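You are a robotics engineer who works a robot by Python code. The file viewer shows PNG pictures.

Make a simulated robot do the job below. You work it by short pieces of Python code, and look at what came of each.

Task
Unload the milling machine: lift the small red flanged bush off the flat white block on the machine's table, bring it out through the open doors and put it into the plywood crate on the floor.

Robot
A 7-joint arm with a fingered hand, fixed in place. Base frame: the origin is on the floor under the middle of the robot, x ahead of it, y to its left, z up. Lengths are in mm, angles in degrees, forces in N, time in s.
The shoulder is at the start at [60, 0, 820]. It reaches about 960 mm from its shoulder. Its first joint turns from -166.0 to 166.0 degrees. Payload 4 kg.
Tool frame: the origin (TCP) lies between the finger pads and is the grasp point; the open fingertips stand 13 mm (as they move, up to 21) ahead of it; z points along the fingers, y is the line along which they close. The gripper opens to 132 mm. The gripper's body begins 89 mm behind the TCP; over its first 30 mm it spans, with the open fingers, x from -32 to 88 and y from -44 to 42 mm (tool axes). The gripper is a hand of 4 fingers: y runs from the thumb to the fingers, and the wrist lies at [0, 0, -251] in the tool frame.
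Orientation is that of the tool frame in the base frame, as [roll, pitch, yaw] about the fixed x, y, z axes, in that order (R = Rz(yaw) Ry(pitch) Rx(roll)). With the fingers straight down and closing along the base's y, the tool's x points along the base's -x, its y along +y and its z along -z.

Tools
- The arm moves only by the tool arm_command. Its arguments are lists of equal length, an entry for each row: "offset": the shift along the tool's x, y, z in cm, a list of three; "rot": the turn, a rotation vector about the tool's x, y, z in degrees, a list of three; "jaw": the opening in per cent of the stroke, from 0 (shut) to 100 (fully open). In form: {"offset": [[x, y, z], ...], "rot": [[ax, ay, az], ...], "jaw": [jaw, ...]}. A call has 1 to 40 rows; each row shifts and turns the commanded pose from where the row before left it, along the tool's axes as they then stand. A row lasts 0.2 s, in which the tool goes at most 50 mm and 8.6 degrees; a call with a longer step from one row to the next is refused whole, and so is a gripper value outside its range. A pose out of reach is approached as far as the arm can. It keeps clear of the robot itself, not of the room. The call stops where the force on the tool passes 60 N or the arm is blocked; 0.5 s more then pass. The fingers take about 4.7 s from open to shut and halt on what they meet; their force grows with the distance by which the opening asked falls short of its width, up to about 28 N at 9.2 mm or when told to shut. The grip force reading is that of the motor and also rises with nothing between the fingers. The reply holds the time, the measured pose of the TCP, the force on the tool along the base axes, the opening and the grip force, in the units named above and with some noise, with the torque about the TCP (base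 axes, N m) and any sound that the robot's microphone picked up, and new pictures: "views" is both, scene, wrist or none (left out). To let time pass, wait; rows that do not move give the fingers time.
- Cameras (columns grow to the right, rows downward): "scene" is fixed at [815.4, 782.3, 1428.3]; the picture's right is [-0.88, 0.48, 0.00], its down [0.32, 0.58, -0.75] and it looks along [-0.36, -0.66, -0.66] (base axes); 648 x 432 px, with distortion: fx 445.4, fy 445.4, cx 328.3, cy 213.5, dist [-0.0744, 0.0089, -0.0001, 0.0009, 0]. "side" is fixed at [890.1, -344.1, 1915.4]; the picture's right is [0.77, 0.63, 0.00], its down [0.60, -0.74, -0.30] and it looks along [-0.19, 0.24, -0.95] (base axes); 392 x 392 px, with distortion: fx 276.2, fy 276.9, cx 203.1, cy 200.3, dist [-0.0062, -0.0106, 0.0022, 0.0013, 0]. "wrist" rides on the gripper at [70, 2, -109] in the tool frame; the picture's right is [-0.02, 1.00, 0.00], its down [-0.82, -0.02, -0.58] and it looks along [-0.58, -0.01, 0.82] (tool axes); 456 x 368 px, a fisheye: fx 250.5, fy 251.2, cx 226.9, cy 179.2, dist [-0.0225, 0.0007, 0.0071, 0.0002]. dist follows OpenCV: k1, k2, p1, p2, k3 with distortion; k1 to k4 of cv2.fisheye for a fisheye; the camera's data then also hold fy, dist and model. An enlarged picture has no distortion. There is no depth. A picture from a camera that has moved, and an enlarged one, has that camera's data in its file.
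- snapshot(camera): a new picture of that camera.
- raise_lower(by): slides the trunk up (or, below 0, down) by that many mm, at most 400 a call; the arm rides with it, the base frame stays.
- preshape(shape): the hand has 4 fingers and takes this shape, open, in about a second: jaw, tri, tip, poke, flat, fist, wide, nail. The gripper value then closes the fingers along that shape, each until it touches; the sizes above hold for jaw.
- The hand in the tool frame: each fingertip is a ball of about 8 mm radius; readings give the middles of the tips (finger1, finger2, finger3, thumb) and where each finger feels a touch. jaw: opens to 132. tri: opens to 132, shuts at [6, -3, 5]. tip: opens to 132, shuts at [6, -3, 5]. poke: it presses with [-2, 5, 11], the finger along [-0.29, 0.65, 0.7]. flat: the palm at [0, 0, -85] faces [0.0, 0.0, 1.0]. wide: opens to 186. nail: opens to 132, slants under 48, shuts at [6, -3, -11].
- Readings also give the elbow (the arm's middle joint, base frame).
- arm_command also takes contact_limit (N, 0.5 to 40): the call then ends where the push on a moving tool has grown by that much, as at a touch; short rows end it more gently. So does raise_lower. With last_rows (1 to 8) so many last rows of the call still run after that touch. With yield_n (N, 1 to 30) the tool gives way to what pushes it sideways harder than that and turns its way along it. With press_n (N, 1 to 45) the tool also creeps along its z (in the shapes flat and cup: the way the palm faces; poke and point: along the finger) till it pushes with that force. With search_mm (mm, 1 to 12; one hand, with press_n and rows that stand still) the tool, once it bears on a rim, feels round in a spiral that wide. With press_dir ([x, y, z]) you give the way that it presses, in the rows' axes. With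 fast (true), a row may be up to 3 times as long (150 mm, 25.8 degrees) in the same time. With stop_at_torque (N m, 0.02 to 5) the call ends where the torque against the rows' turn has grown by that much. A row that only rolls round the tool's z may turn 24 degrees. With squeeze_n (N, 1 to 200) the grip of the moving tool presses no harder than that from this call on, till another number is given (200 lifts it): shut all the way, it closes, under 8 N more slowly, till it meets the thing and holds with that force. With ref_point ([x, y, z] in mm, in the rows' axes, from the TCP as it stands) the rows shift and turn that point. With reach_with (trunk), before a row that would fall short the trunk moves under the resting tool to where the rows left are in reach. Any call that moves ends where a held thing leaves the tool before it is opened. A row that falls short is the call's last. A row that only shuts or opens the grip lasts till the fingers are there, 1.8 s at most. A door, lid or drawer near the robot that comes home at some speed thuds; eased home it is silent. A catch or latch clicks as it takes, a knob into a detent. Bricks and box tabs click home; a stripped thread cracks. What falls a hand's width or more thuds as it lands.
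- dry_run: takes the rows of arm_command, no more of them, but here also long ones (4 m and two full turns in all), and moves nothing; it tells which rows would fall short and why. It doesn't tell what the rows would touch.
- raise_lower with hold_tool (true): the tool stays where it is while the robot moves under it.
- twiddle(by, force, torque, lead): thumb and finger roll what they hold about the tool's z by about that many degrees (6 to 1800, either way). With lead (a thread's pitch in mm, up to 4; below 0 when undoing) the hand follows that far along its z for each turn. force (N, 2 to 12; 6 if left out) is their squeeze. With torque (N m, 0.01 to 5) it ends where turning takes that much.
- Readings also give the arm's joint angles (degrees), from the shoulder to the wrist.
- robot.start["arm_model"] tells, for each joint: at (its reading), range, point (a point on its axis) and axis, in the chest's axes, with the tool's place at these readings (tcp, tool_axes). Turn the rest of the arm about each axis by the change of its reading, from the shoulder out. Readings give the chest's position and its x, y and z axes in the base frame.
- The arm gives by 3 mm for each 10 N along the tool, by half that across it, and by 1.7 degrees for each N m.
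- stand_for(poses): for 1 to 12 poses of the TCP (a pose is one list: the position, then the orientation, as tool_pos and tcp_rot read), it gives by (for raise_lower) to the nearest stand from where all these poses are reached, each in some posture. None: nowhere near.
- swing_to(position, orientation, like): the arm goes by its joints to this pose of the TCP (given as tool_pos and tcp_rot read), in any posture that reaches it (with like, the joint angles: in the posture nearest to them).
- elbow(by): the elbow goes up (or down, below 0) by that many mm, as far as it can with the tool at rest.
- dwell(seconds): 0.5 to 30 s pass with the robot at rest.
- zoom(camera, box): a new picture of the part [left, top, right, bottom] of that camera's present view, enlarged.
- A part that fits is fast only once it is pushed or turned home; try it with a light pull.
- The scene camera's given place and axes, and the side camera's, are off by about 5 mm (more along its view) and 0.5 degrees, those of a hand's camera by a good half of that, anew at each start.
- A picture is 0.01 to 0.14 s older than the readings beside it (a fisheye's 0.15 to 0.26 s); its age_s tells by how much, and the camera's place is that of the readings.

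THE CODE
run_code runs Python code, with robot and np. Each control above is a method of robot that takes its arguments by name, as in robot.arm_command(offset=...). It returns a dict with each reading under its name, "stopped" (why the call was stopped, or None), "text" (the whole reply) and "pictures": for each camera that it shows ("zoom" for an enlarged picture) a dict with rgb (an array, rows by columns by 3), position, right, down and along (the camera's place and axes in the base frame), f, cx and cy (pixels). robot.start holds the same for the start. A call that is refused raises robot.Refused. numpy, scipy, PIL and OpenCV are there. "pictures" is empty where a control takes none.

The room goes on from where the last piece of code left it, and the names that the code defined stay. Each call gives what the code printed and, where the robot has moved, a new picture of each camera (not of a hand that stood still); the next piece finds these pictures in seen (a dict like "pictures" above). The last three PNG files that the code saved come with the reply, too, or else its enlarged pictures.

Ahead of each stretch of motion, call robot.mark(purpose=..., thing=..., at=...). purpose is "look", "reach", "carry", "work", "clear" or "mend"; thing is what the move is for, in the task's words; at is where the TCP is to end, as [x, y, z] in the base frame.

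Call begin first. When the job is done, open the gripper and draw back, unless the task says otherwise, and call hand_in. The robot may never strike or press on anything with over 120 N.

Request:
begin()

```text
The code runs in /workdir/runs/start0.
time_s: 0.0
tool_pos: [414.5, 87.8, 1104.2]
tcp_rot: [-180.0, 0.0, 179.9]
wrist_force: [0.1, -0.3, -0.1]
moment: [0.04, -0.02, 0.01]
width: 131.9
gripper_force: 0.0
shape: jaw
fingertips: [[18.2, 74.6, 4.7], [-17.5, 73.7, 5.1], [-17.4, -74.3, 4.9], [17.3, -73.9, 5.4]]
joint angles: [-9.3, 6.9, 5.5, 58.2, -0.7, 115.0, -75.6]
elbow: [139.6, 19.4, 1179.0]
trunk travel left (down, up): [-265.0, 325.0]
chest position: [0.4, -0.9, 819.6]
chest axes: [[1.0, 0.0004, -0.0001], [-0.0004, 1.0, -0.0001], [0.0001, 0.0001, 1.0]]
at 0 s; pictures: scene, wrist, side
```

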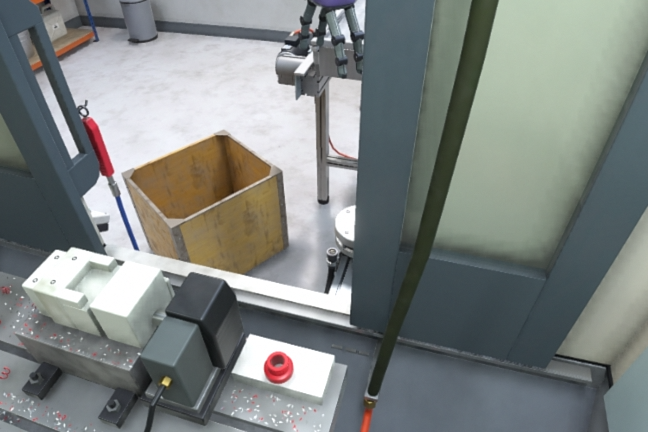

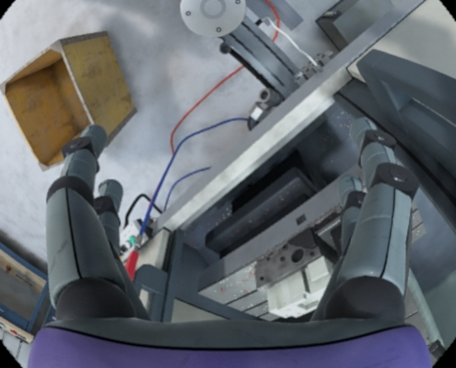

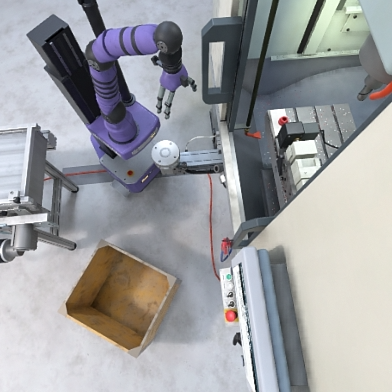

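```python
import json
from PIL import Image
S=robot.start
print({k:v for k,v in S.items() if k not in('pictures','text')})
for c,p in S['pictures'].items():
    print(c,{k:v for k,v in p.items() if k!='rgb'})
z1=robot.zoom(camera='scene',box=[225,315,345,415])
z2=robot.zoom(camera='side',box=[250,90,330,170])
z3=robot.zoom(camera='side',box=[130,0,392,262])
for z in (z1,z2,z3):
    p=z['pictures']['zoom']; print(p['rgb'].shape,{k:v for k,v in p.items() if k!='rgb'})
```

```text
{'stopped': None, 'time_s': 0.0, 'tool_pos': [414.5, 87.8, 1104.2], 'tcp_rot': [-180.0, 0.0, 179.9], 'wrist_force': [0.1, -0.3, -0.1], 'moment': [0.04, -0.02, 0.01], 'width': 131.9, 'gripper_force': 0.0, 'shape': 'jaw', 'fingertips': [[18.2, 74.6, 4.7], [-17.5, 73.7, 5.1], [-17.4, -74.3, 4.9], [17.3, -73.9, 5.4]], 'joint angles': [-9.3, 6.9, 5.5, 58.2, -0.7, 115.0, -75.6], 'elbow': [139.6, 19.4, 1179.0], 'trunk travel left (down, up)': [-265.0, 325.0], 'chest position': [0.4, -0.9, 819.6], 'chest axes': [[1.0, 0.0004, -0.0001], [-0.0004, 1.0, -0.0001], [0.0001, 0.0001, 1.0]], 'arm_model': {'at': [-9.25, 6.86, 5.55, 58.22, -0.73, 114.95, -75.56], 'range': [[-164.0, 164.0], [-84.0, 118.0], [-147.0, 147.0], [2.0, 147.0], [-164.0, 164.0], [-115.0, 115.0], [-172.0, 172.0]], 'point': [[59.9, 0.0, -165.4], [59.9, 0.0, 0.2], [72.9, 2.1, 110.3], [139.4, 16.6, 362.7], [217.0, 36.1, 441.4], [414.2, 86.9, 536.2], [414.2, 86.9, 466.2]], 'axis': [[0.0001, 0.0001, -1.0], [-0.1608, 0.987, 0.0], [0.1177, 0.0191, 0.9929], [-0.2548, 0.9669, 0.0116], [0.8779, 0.2263, 0.4221], [-0.2496, 0.9683, 0.0], [0.0002, 0.0001, -1.0]], 'slides': [False, False, False, False, False, False, False], 'tcp': [414.3, 86.9, 284.8], 'tool_axes': [[-1.0, -0.0003, -0.0002], [-0.0003, 1.0, 0.0001], [0.0002, 0.0001, -1.0]]}}
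scene {'position': array([ 815.4,  782.3, 1428.3]), 'right': array([-0.8768,  0.4808,  0.    ]), 'down': array([ 0.3166,  0.5774, -0.7526]), 'along': array([-0.3618, -0.6599, -0.6585]), 'f': 445.4, 'cx': 328.3, 'cy': 213.5, 'fy': 445.4, 'dist': array([-0.0744,  0.0089, -0.0001,  0.0009,  0.    ]), 'model': 'radial', 'age_s': 0.126}
wrist {'position': array([ 344.5,   87.8, 1212.6]), 'right': array([ 2.390e-02,  9.997e-01, -5.000e-04]), 'down': array([ 0.817 , -0.0191,  0.5762]), 'along': array([ 0.576 , -0.0142, -0.8173]), 'f': 250.5, 'cx': 226.9, 'cy': 179.2, 'fy': 251.2, 'dist': array([-0.0225,  0.0007,  0.0071,  0.0002]), 'model': 'fisheye', 'age_s': 0.161}
side {'position': array([ 890.1, -344.1, 1915.4]), 'right': array([0.7741, 0.6331, 0.    ]), 'down': array([ 0.603 , -0.7372, -0.3048]), 'along': array([-0.193 ,  0.2359, -0.9524]), 'f': 276.2, 'cx': 203.1, 'cy': 200.3, 'fy': 276.9, 'dist': array([-0.0062, -0.0106,  0.0022,  0.0013,  0.    ]), 'model': 'radial', 'age_s': 0.1}
(436, 648, 3) {'position': array([ 815.4,  782.3, 1428.3]), 'right': array([-0.8768,  0.4808,  0.    ]), 'down': array([ 0.3166,  0.5774, -0.7526]), 'along': array([-0.3618, -0.6599, -0.6585]), 'f': 1874.4, 'cx': 510.4, 'cy': -429.1, 'age_s': 0.126}
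(392, 392, 3) {'position': array([ 890.1, -344.1, 1915.4]), 'right': array([0.7741, 0.6331, 0.    ]), 'down': array([ 0.603 , -0.7372, -0.3048]), 'along': array([-0.193 ,  0.2359, -0.9524]), 'f': 1345.4, 'cx': -228.5, 'cy': 539.4, 'age_s': 0.1}
(392, 392, 3) {'position': array([ 890.1, -344.1, 1915.4]), 'right': array([0.7741, 0.6331, 0.    ]), 'down': array([ 0.603 , -0.7372, -0.3048]), 'along': array([-0.193 ,  0.2359, -0.9524]), 'f': 406.5, 'cx': 109.1, 'cy': 301.0, 'age_s': 0.1}
at 0 s; pictures: 002_zoom.png, 003_zoom.png, 004_zoom.png
```

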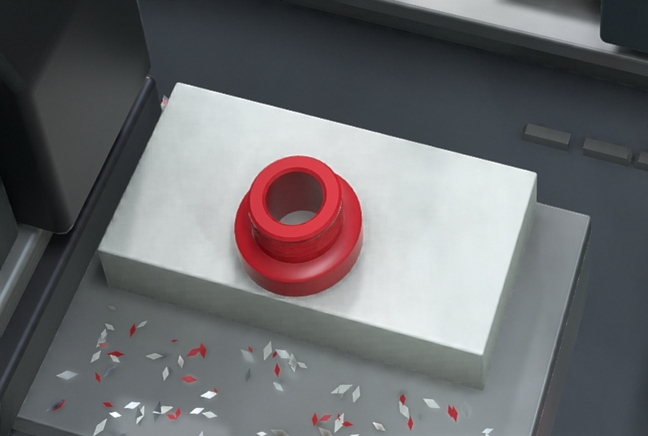

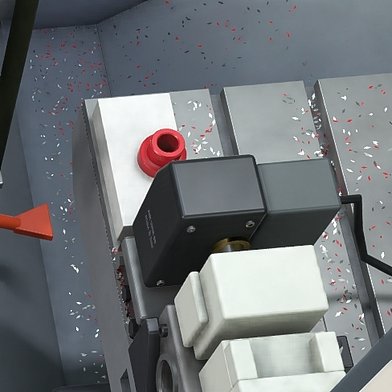

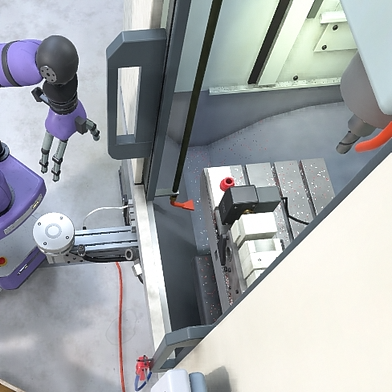

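```python
import cv2
from scipy.spatial.transform import Rotation as Rot
np.set_printoptions(precision=1,suppress=True)
def ray(p,u,v):
    f=p['f'];fy=p.get('fy',f)
    if 'dist' in p:
        K=np.array([[f,0,p['cx']],[0,fy,p['cy']],[0,0,1.]])
        pt=np.array([[[u,v]]],float)
        if p['model']=='fisheye': x,y=cv2.fisheye.undistortPoints(pt,K,np.array(p['dist'],float))[0,0]
        else: x,y=cv2.undistortPoints(pt,K,np.array(p['dist'],float))[0,0]
    else: x,y=(u-p['cx'])/f,(v-p['cy'])/fy
    d=np.array(p['along'])+x*np.array(p['right'])+y*np.array(p['down'])
    return np.array(p['position'],float),d/np.linalg.norm(d)
def proj(p,X):
    X=np.atleast_2d(np.array(X,float))-p['position']
    c=np.stack([X@p['right'],X@p['down'],X@p['along']],1)
    f=p['f'];fy=p.get('fy',f)
    K=np.array([[f,0,p['cx']],[0,fy,p['cy']],[0,0,1.]])
    if p.get('model')=='fisheye':
        return cv2.fisheye.projectPoints(c[None],np.zeros(3),np.zeros(3),K,np.array(p['dist'],float))[0][0]
    return cv2.projectPoints(c,np.zeros(3),np.zeros(3),K,np.array(p.get('dist',np.zeros(5)),float))[0][:,0]
def tri(*obs):
    A=np.zeros((3,3));b=np.zeros(3);R=[]
    for p,u,v in obs:
        o,d=ray(p,u,v);M=np.eye(3)-np.outer(d,d);A+=M;b+=M@o;R.append((o,M))
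    X=np.linalg.solve(A,b)
    return X,[round(float(np.linalg.norm(M@(X-o))),1) for o,M in R]
def onz(p,u,v,z):
    o,d=ray(p,u,v);return o+d*(z-o[2])/d[2]
Z1,Z2,Z3=[z['pictures']['zoom'] for z in (z1,z2,z3)]
SC,SI,WR=[S['pictures'][k] for k in('scene','side','wrist')]
print('bush top',tri((Z1,295,196),(Z2,168,141)))
print('block corner',tri((Z1,536,172),(Z2,98,98)))
print('block corner',tri((Z1,484,354),(Z2,169,94)))
print('block corner',tri((Z1,177,83),(Z2,124,226)))
print('table corner',tri((Z1,590,215),(Z2,84,99)))
def big(p,name,s=2):
    im=Image.fromarray(p['rgb']);im.resize((im.width*s,im.height*s),Image.LANCZOS).save(name)
big(SC,'sc.png');big(SI,'si.png',3);big(WR,'wr.png',3)
```

```text
bush top (array([714.4, 448.8, 848.2]), [1.8, 1.8])
block corner (array([630.6, 466.3, 821. ]), [1.0, 1.0])
block corner (array([679. , 515.4, 818.1]), [0.2, 0.2])
block corner (array([729.6, 368.5, 820.1]), [1.8, 1.8])
table corner (array([613.8, 477. , 793.7]), [0.7, 0.7])
at 0 s; pictures: sc.png, si.png, wr.png
```

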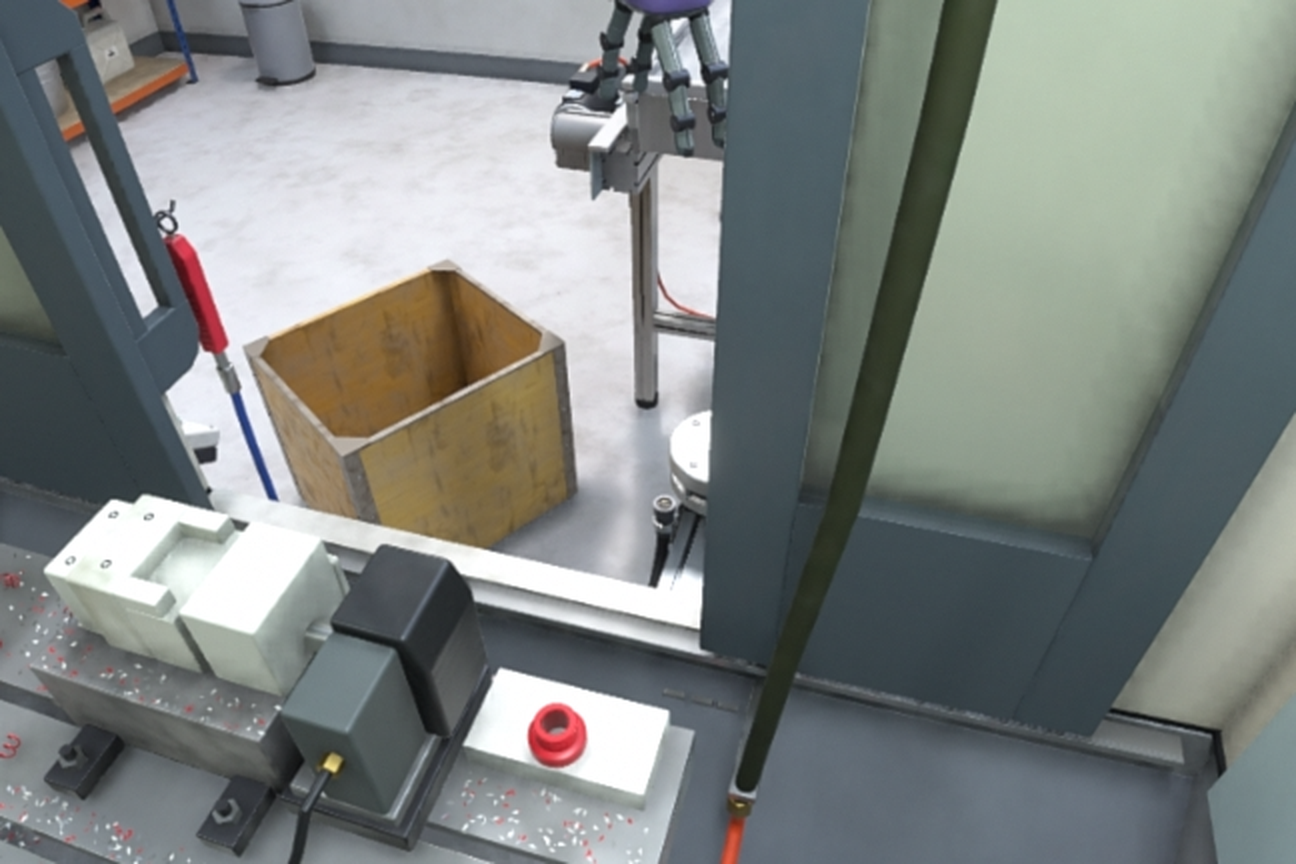

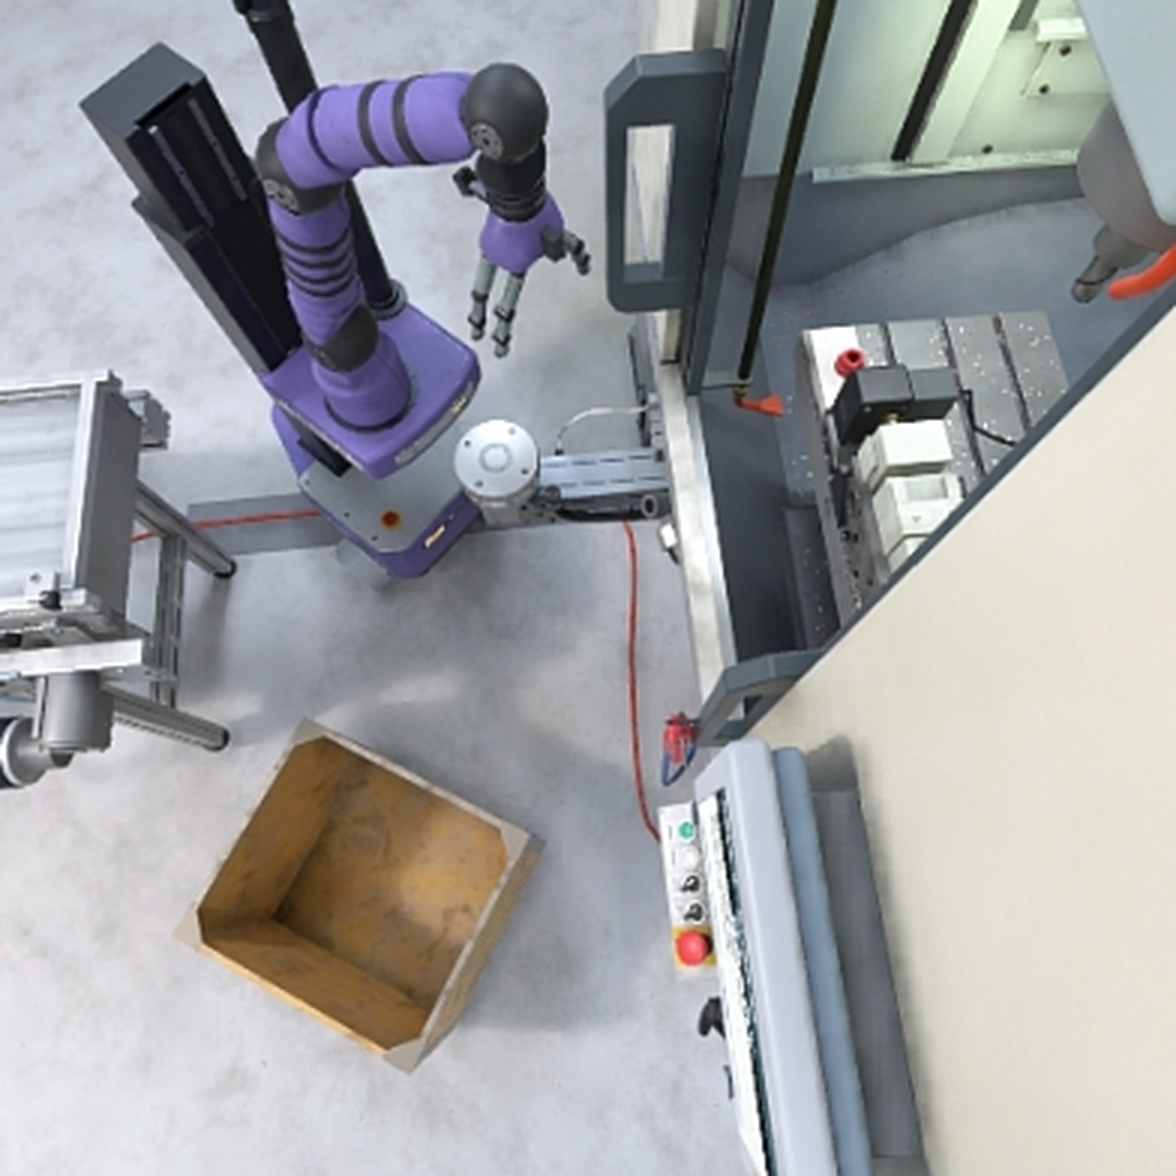

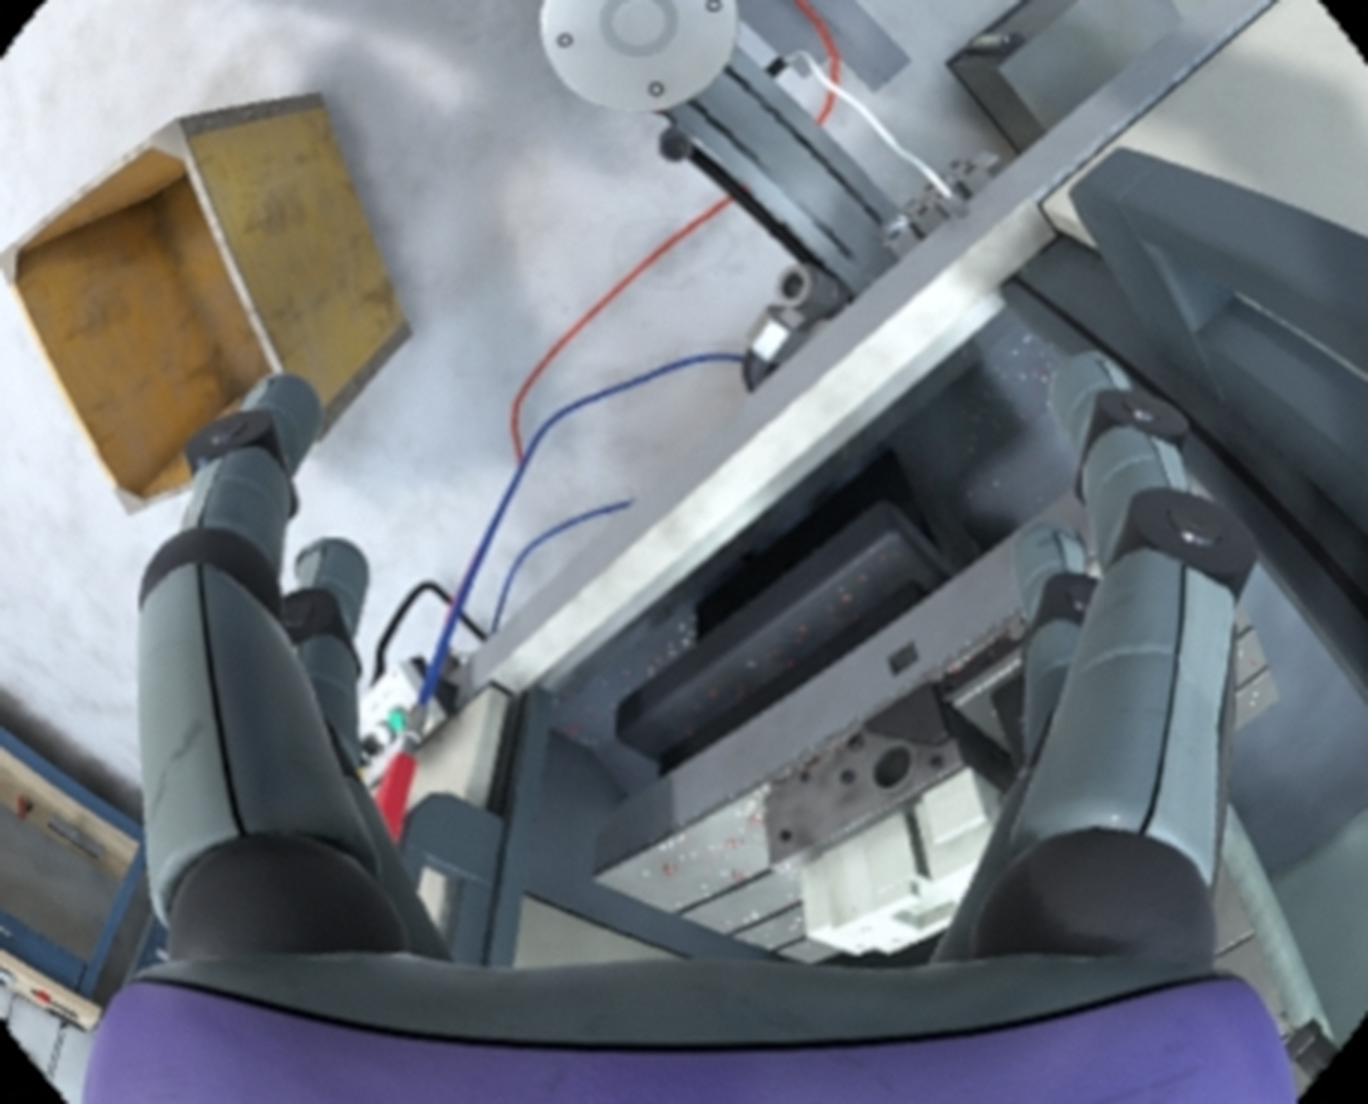

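```python
def zm(cam,box,name=None,s=2):
    p=robot.zoom(camera=cam,box=box)['pictures']['zoom']
    if name: big(p,name,s)
    return p
A=zm('side',[190,0,330,140],'a.png',3)
B=zm('scene',[290,230,470,432],'b.png',2)
C=zm('side',[290,0,392,130],'c.png',2)
```

```text
at 0 s; pictures: a.png, b.png, c.png
```

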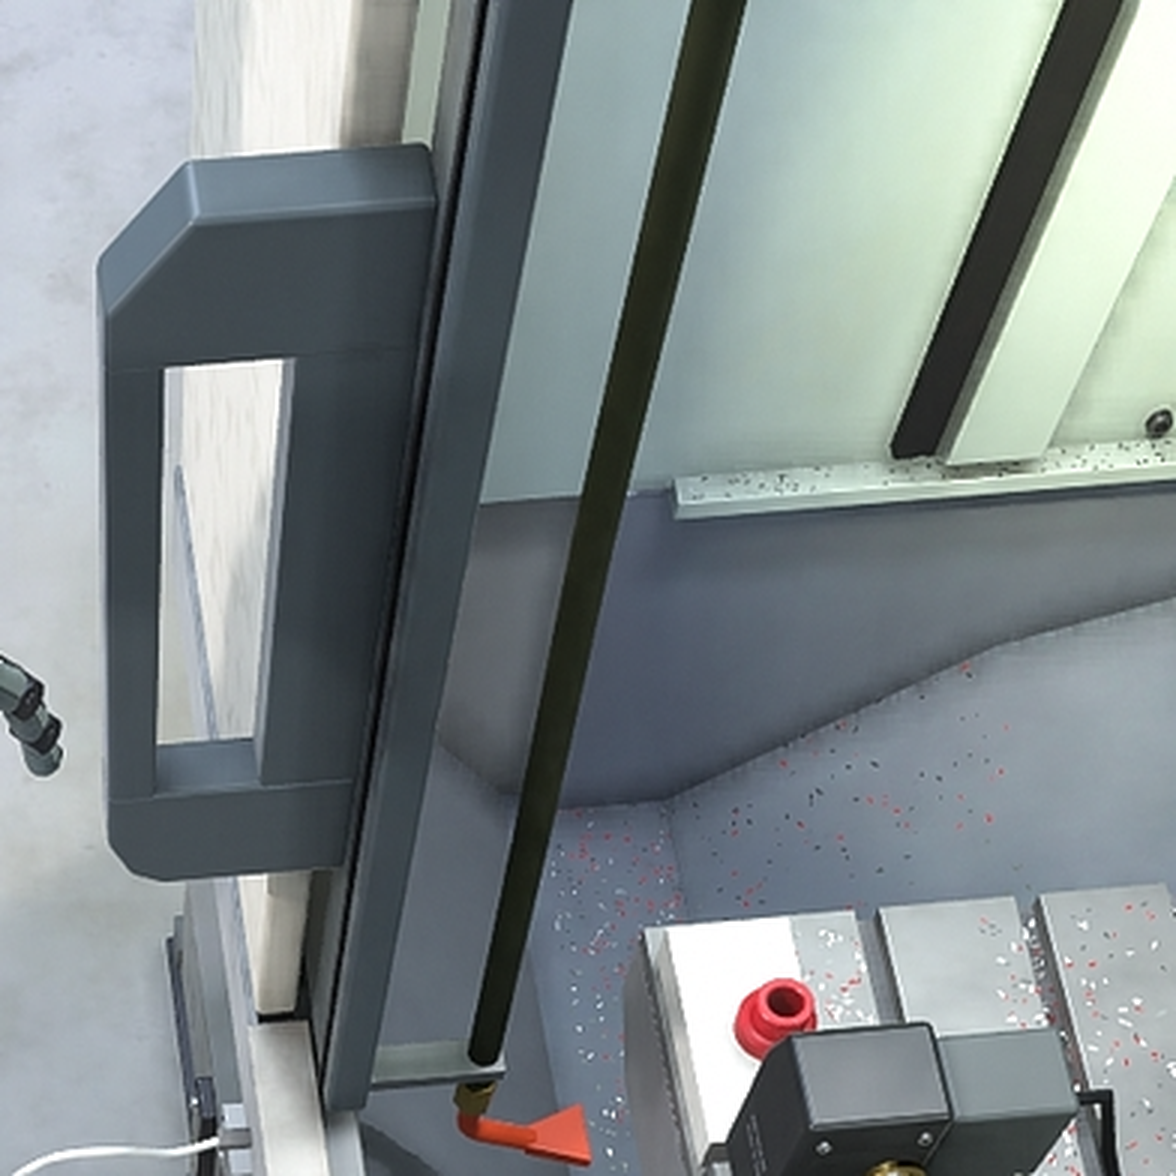

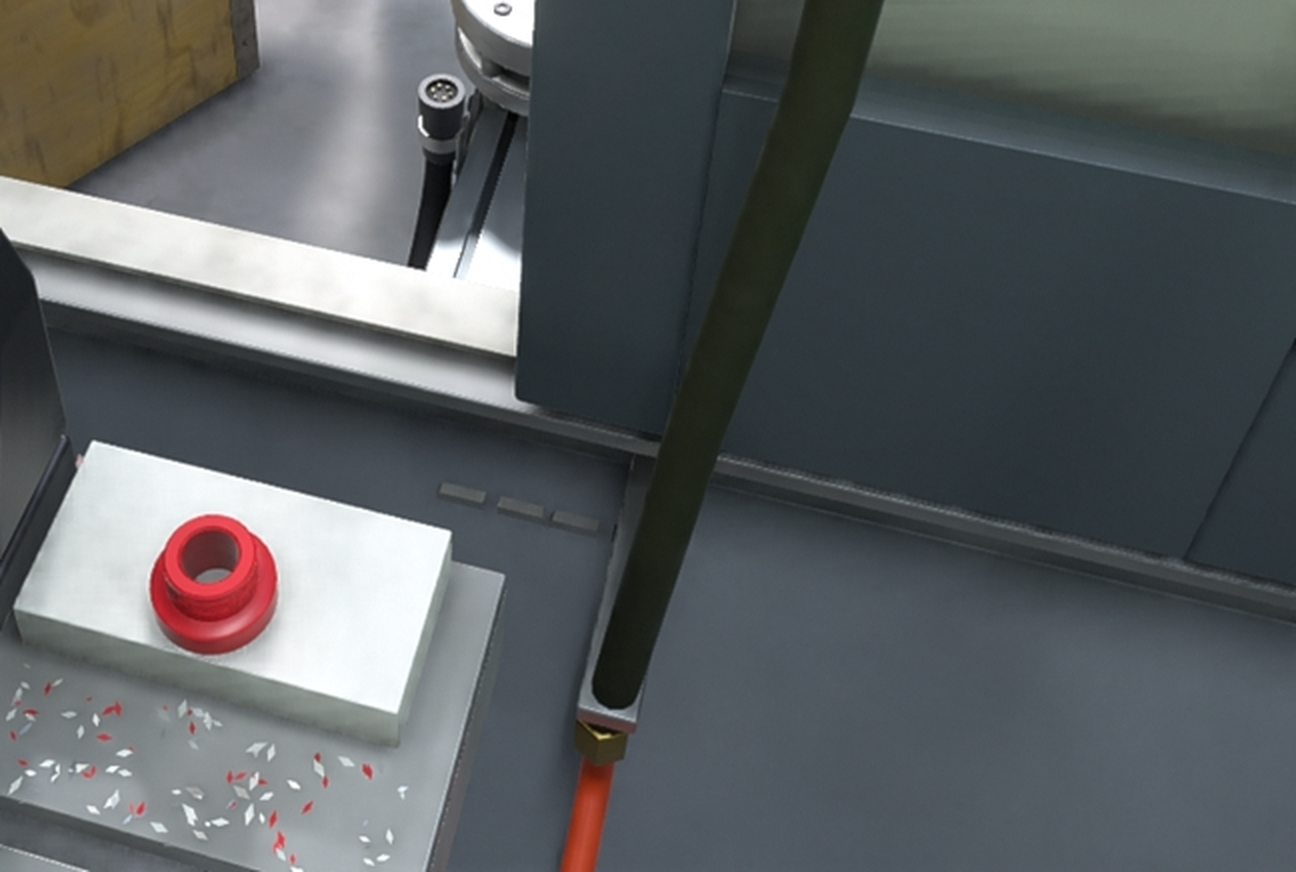

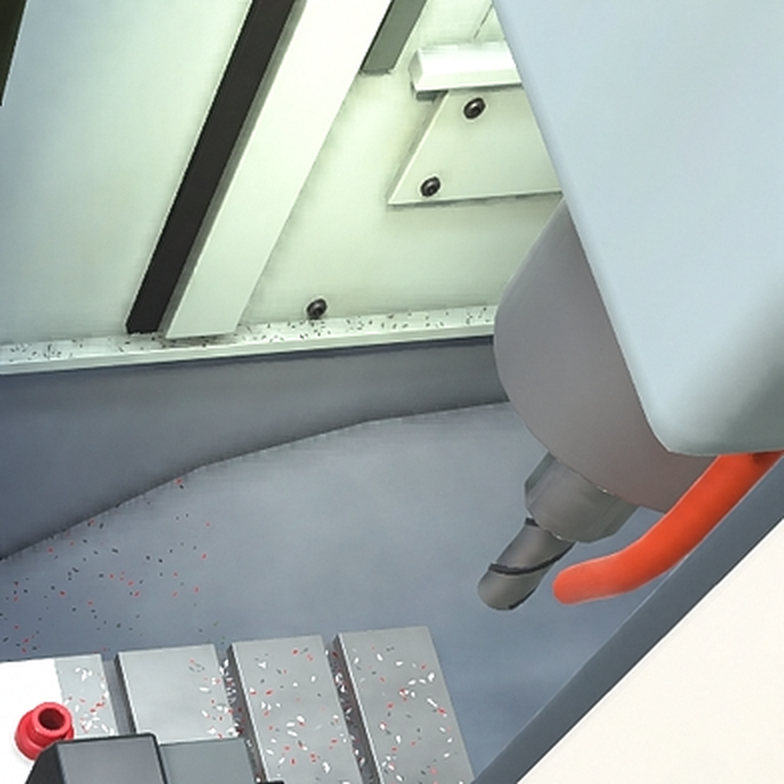

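```python
def o(p,u,v,s): return (p,(u+.5)/s-.5,(v+.5)/s-.5)
n_=np.array([1,1,0])/2**.5; t_=np.array([-1,1,0])/2**.5
def M(X): return np.array([X@n_,X@t_,X[2]])
def show(name,*obs):
    X,e=tri(*obs);print(name,X,e,'machine(n,left,z)',M(X));return X
show('bush',(Z1,295,196),(Z2,168,141))
show('door bottom inner corner',o(A,364,1107,3),o(B,517,398,2))
show('pipe bottom',o(A,483,1057,3),o(B,614,692,2))
show('sill/jamb outer left',o(A,257,1018,3),o(WR,1040,205,3))
show('handle bottom outer',o(A,135,880,3),o(WR,1070,192,3))
show('handle bottom outer2',o(A,108,843,3),o(WR,1118,148,3))
show('handle slot',o(A,155,795,3),o(WR,1192,333,3))
show('black top 1',(Z2,171,161),o(SC,449,558,2))
show('black top 2',(Z2,254,155),o(SC,405,641,2))
show('black top 3',(Z2,266,212),o(SC,331,622,2))
show('black top 4',(Z2,182,219),o(SC,381,545,2))
show('grey top',(Z2,328,158),o(SC,343,738,2))
show('crate a',o(SI,305,718,3),o(SC,566,342,2),o(WR,180,122,3))
show('crate b',o(SI,532,835,3),o(SC,343,456,2))
show('crate c',o(SI,410,1073,3),o(SC,244,347,2),o(WR,130,513,3))
show('crate d',o(SI,174,934,3),o(SC,447,260,2))
show('crate a floor',o(SC,577,490,2),o(WR,322,95,3))
show('crate b floor',o(SI,543,843,3),o(WR,411,331,3))
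show('disc',o(SI,496,458,3),o(WR,640,22,3))
show('right door bottom',o(SC,212,497,2),o(WR,497,684,3))
show('right handle',o(SC,195,362,2),o(WR,440,795,3))
show('air gun',o(SC,175,238,2),o(SI,682,720,3))
for z in(1100,1200,1300,1400): print(z,'tool tip',onz(*o(C,495,595,2),z),M(onz(*o(C,495,595,2),z)),'head corner',M(onz(*o(C,665,450,2),z+150)))
```

```text
bush [714.4 448.8 848.2] [1.8, 1.8] machine(n,left,z) [ 822.5 -187.8  848.2]
door bottom inner corner [525.7 345.6 677.7] [0.8, 0.8] machine(n,left,z) [ 616.1 -127.4  677.7]
pipe bottom [542.9 462.8 610.4] [0.0, 0.0] machine(n,left,z) [711.1 -56.6 610.4]
sill/jamb outer left [425.  367.8 653.1] [0.0, 0.0] machine(n,left,z) [560.6 -40.5 653.1]
handle bottom outer [387.9 288.2 844.2] [1.2, 1.2] machine(n,left,z) [478.1 -70.5 844.2]
handle bottom outer2 [359.1 305.6 845.6] [8.8, 8.8] machine(n,left,z) [470.  -37.8 845.6]
handle slot [419.4 269.5 974.1] [12.3, 12.3] machine(n,left,z) [ 487.1 -106.   974.1]
black top 1 [745.4 356.8 952.7] [2.7, 2.7] machine(n,left,z) [ 779.3 -274.8  952.7]
black top 2 [794.1 407.7 949.5] [1.9, 1.9] machine(n,left,z) [ 849.8 -273.2  949.5]
black top 3 [832.3 369.2 948.9] [3.0, 3.0] machine(n,left,z) [ 849.6 -327.4  948.9]
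black top 4 [783.4 319.3 949.9] [3.5, 3.5] machine(n,left,z) [ 779.7 -328.1  949.9]
grey top [845.5 451.6 940.9] [4.7, 4.7] machine(n,left,z) [ 917.2 -278.5  940.9]
crate a [ 304.2 -492.   441.2] [1.8, 9.6, 11.0] machine(n,left,z) [-132.8 -563.   441.2]
crate b [ 755.8 -387.4  445.8] [3.3, 3.3] machine(n,left,z) [ 260.5 -808.3  445.8]
crate c [ 842.1 -790.9  429.5] [4.3, 16.2, 12.6] machine(n,left,z) [   36.3 -1154.7   429.5]
crate d [ 407.9 -878.1  460.4] [6.7, 6.7] machine(n,left,z) [-332.4 -909.3  460.4]
crate a floor [ 307.1 -480.7   62.5] [11.5, 11.5] machine(n,left,z) [-122.8 -557.1   62.5]
crate b floor [ 740.7 -398.3    2.9] [0.5, 0.5] machine(n,left,z) [ 242.1 -805.4    2.9]
disc [296.9  58.4 600.4] [2.2, 2.2] machine(n,left,z) [ 251.2 -168.6  600.4]
right door bottom [ 931.  -132.2  657.4] [5.4, 5.4] machine(n,left,z) [ 564.9 -751.8  657.4]
right handle [ 890.8 -146.7  838.8] [5.4, 5.4] machine(n,left,z) [ 526.1 -733.6  838.8]
air gun [ 859.4 -169.4  982.4] [7.2, 7.2] machine(n,left,z) [ 487.9 -727.5  982.4]
1100 tool tip [ 912.6  501.3 1100. ] [ 999.8 -290.8 1100. ] head corner [ 996.6 -320.7 1250. ]
1200 tool tip [ 909.8  397.6 1200. ] [ 924.5 -362.2 1200. ] head corner [ 904.8 -403.7 1350. ]
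1300 tool tip [ 907.1  294.  1300. ] [ 849.3 -433.5 1300. ] head corner [ 813.1 -486.7 1450. ]
1400 tool tip [ 904.3  190.3 1400. ] [ 774.  -504.9 1400. ] head corner [ 721.3 -569.6 1550. ]
at 0 s; pictures: none, as the robot has not moved
```

```python
D=zm('wrist',[320,20,456,170],'d.png',3)
E=zm('side',[135,15,215,125],'e.png',3)
F=zm('scene',[280,0,390,90],'f.png',2)
print({k:v for k,v in D.items() if k!='rgb'})
```

```text
{'position': array([ 344.5,   87.8, 1212.6]), 'right': array([ 0.,  1., -0.]), 'down': array([ 0.8, -0. ,  0.6]), 'along': array([ 0.6, -0. , -0.8]), 'f': 216.5, 'cx': -8.5, 'cy': 464.1, 'age_s': 0.161}
at 0 s; pictures: d.png, e.png, f.png
```

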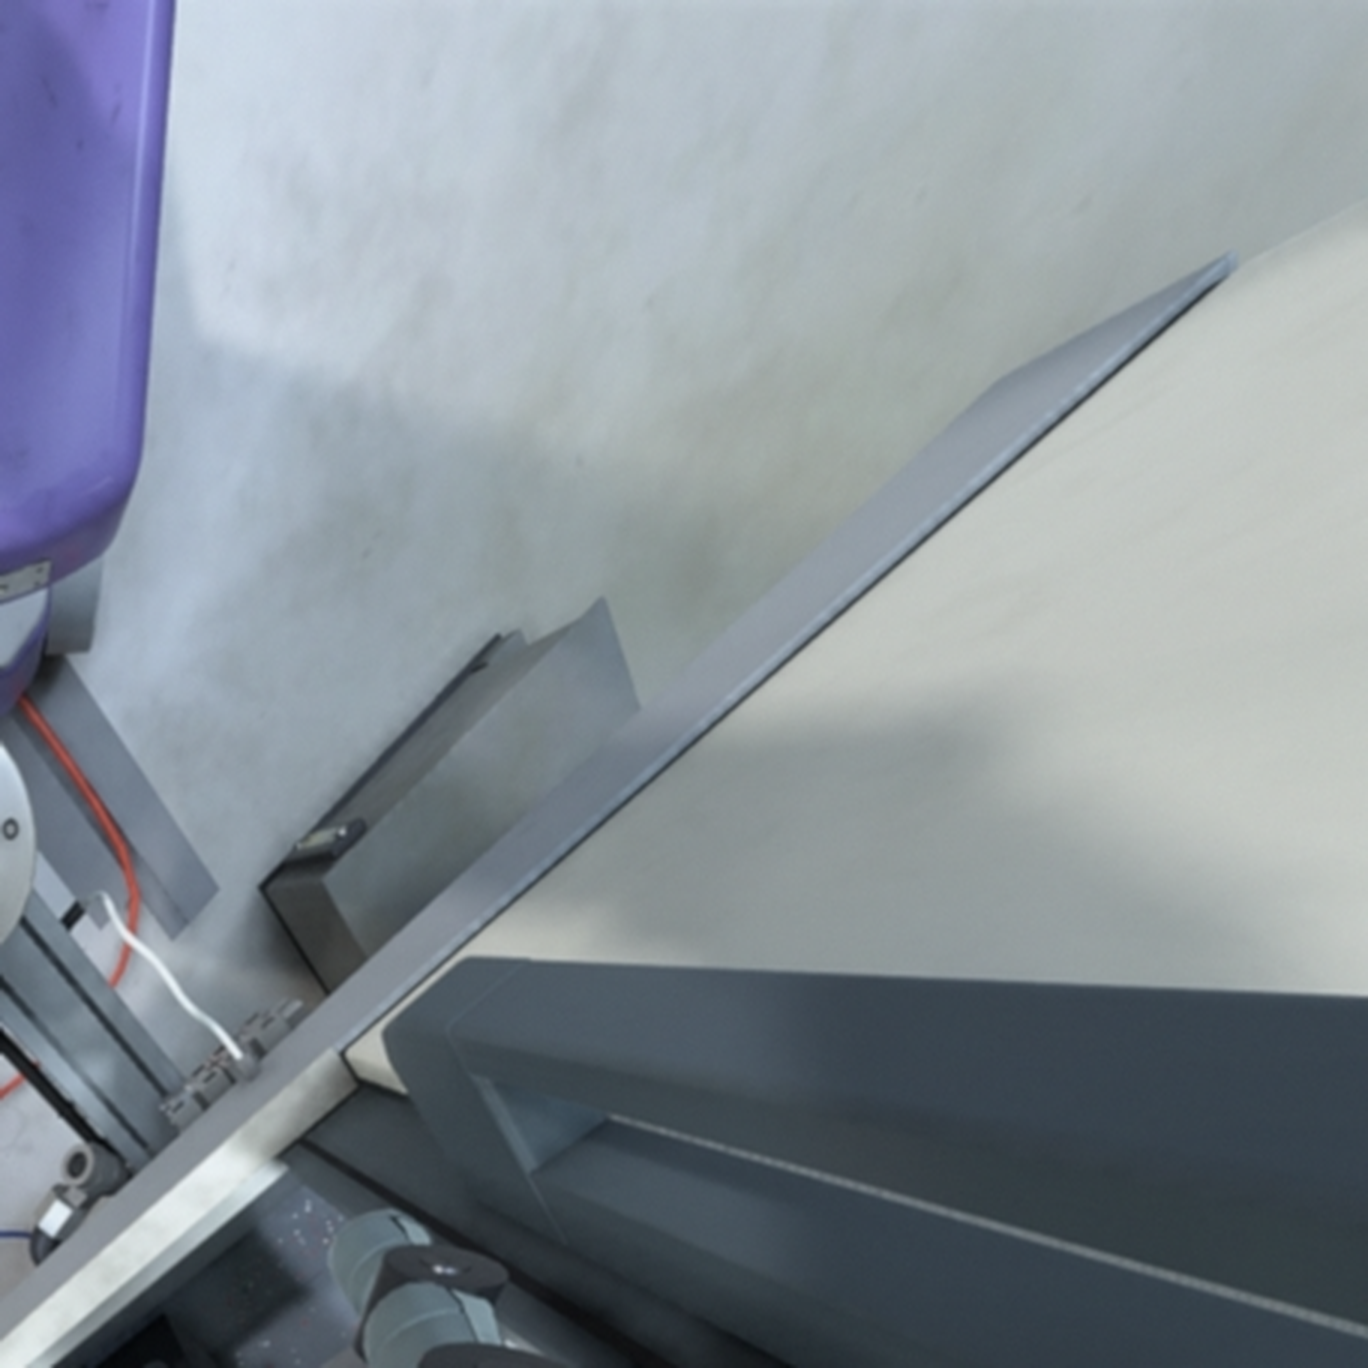

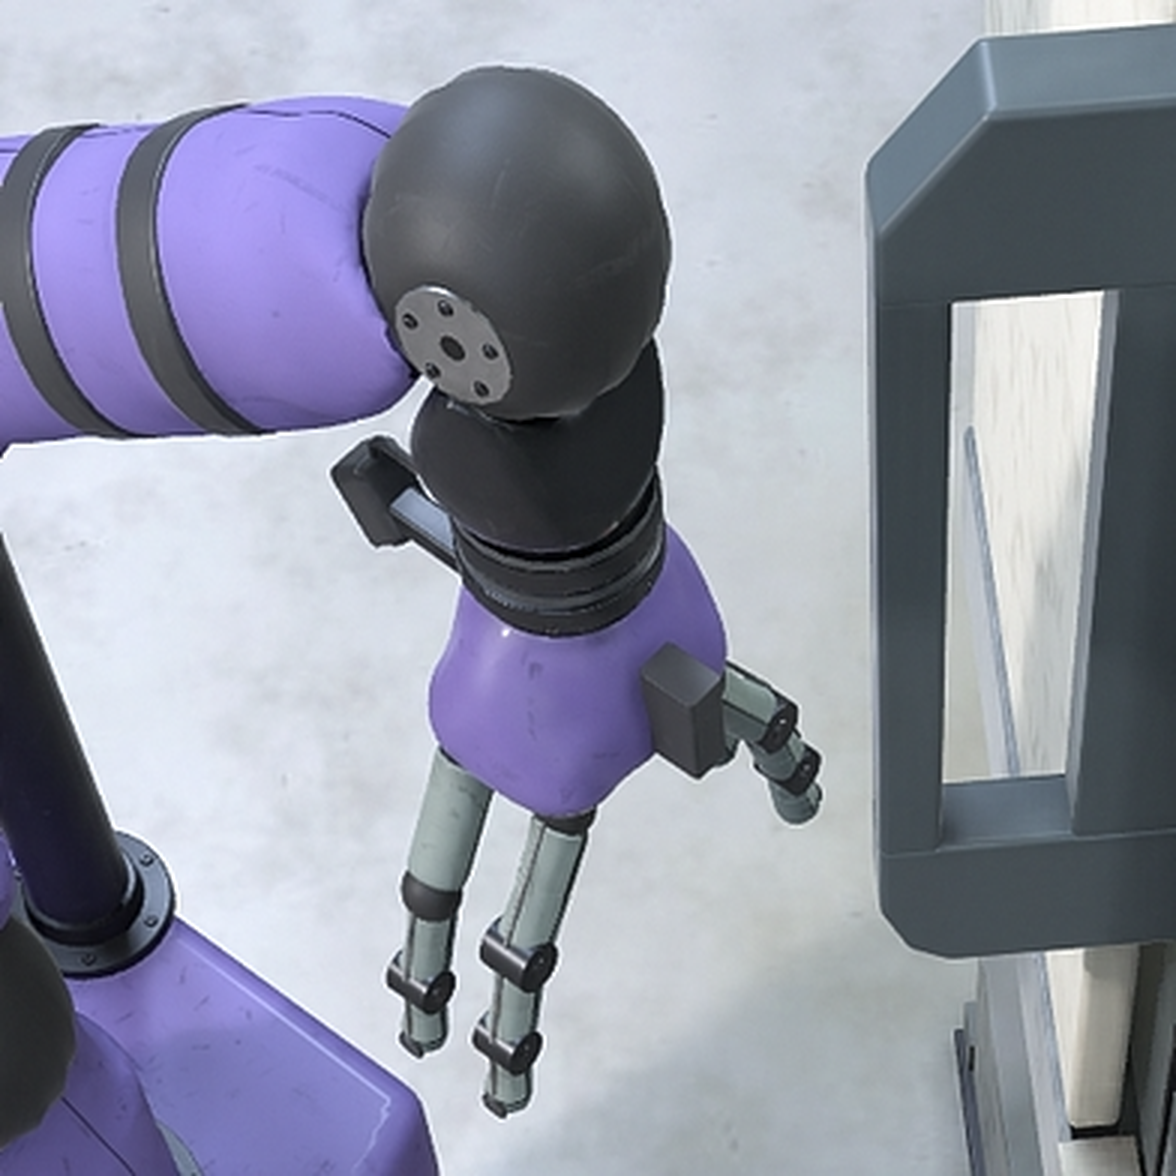

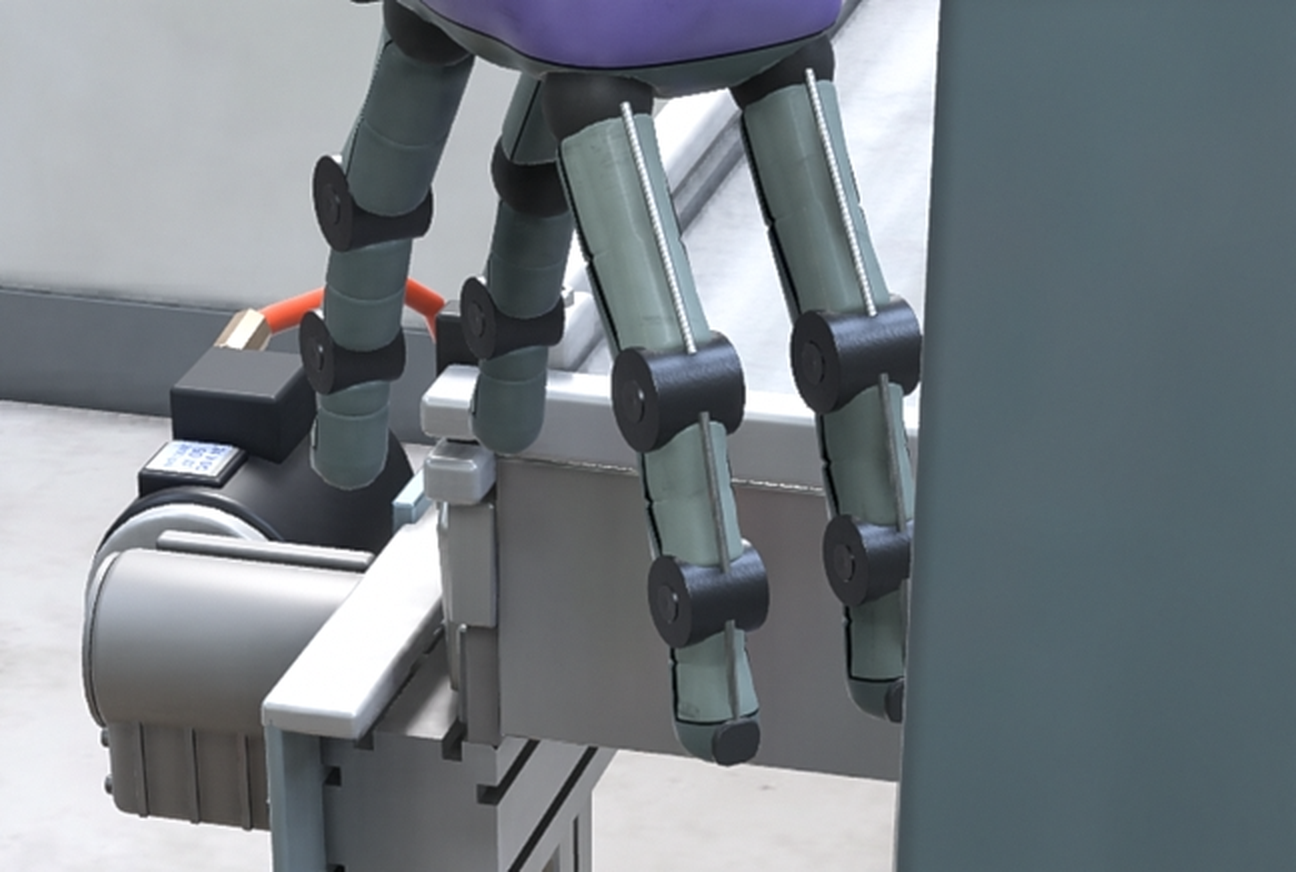

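```python
def pose(r): return np.array(r['tool_pos'],float),Rot.from_euler('xyz',r['tcp_rot'],degrees=True).as_matrix()
P0,R0=pose(S)
tips=np.array(S['fingertips'])@R0.T+P0
print(tips)
print('scene',(proj(F,tips)+.5)*2, 'seen: (880,680),(715,722),(349,452),(508,418)')
print('side',(proj(E,tips)+.5)*3,'seen: -, (797,802),(507,1092),(424,1033)')
print('wrist',(proj(WR,tips)+.5)*3,'seen: (1092,393),(1052,560),(332,573),(283,412)')
print('wrist ball',(proj(E,P0+R0@[0,0,-251])+.5)*3)
show('slot outer',o(A,155,795,3),o(D,473,1076,3))
show('slot inner',o(A,262,783,3),o(D,530,1172,3))
show('slot inner far',o(A,255,738,3),o(D,608,1118,3))
show('handle base',o(A,355,778,3),o(D,565,1240,3))
show('sill jamb',o(A,257,1018,3),o(D,342,1054,3))
def onplane(p,u,v,nrm,c):
    o_,d=ray(p,u,v);return o_+d*(c-o_@nrm)/(d@nrm)
for uv in [(105,320),(195,222),(437,205),(135,880),(345,865)]:
    print(M(onplane(*o(A,*uv,3),t_,-100)))
# door edge verticality
for uv in [(364,1107),(572,0),(330,1100),(490,0)]:
    print('door',M(onplane(*o(A,*uv,3),t_,-127)))
for uv in [(701,648),(731,0)]:
    print('door sc',M(onplane(*o(SC,*uv,2),n_,616)))
G=zm('scene',[250,345,310,390],'g.png',2)
H=zm('side',[262,100,312,150],'h.png',3)
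print(G['f'],H['f'])
```

```text
[[ 396.4  162.4 1099.5]
 [ 432.1  161.5 1099.1]
 [ 431.8   13.5 1099.3]
 [ 397.1   13.9 1098.8]]
scene [[957.8 731.9]
 [790.6 771.6]
 [425.2 500.5]
 [573.4 473.4]] seen: (880,680),(715,722),(349,452),(508,418)
side [[ 709.   731.7]
 [ 787.5  789.2]
 [ 496.2 1078.7]
 [ 418.4 1021.4]] seen: -, (797,802),(507,1092),(424,1033)
wrist [[1095.3  407.2]
 [1048.2  562.3]
 [ 334.8  575. ]
 [ 290.8  424.3]] seen: (1092,393),(1052,560),(332,573),(283,412)
wrist ball [[510.4 232.9]]
slot outer [397.  291.9 917. ] [0.4, 0.4] machine(n,left,z) [487.1 -74.3 917. ]
slot inner [436.6 332.2 918.9] [0.4, 0.4] machine(n,left,z) [543.6 -73.8 918.9]
slot inner far [414.9 354.5 917.7] [1.5, 1.5] machine(n,left,z) [544.  -42.7 917.7]
handle base [470.9 368.1 914.8] [0.0, 0.0] machine(n,left,z) [593.3 -72.7 914.8]
sill jamb [425.6 367.  654.7] [0.1, 0.1] machine(n,left,z) [560.5 -41.5 654.7]
[ 459.4 -100.  1228.1]
[ 493.5 -100.  1267.3]
[ 585.2 -100.  1266.7]
[ 474.  -100.   882.1]
[ 587.7 -100.   879.8]
door [ 615.6 -127.   678.2]
door [ 614.1 -127.  1361. ]
door [ 593.3 -127.   689.7]
door [ 586.1 -127.  1363. ]
door sc [ 616.  -127.6  678. ]
door sc [ 616.  -130.6 1286.6]
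4160.7 2153.1
at 0 s; pictures: g.png, h.png
```

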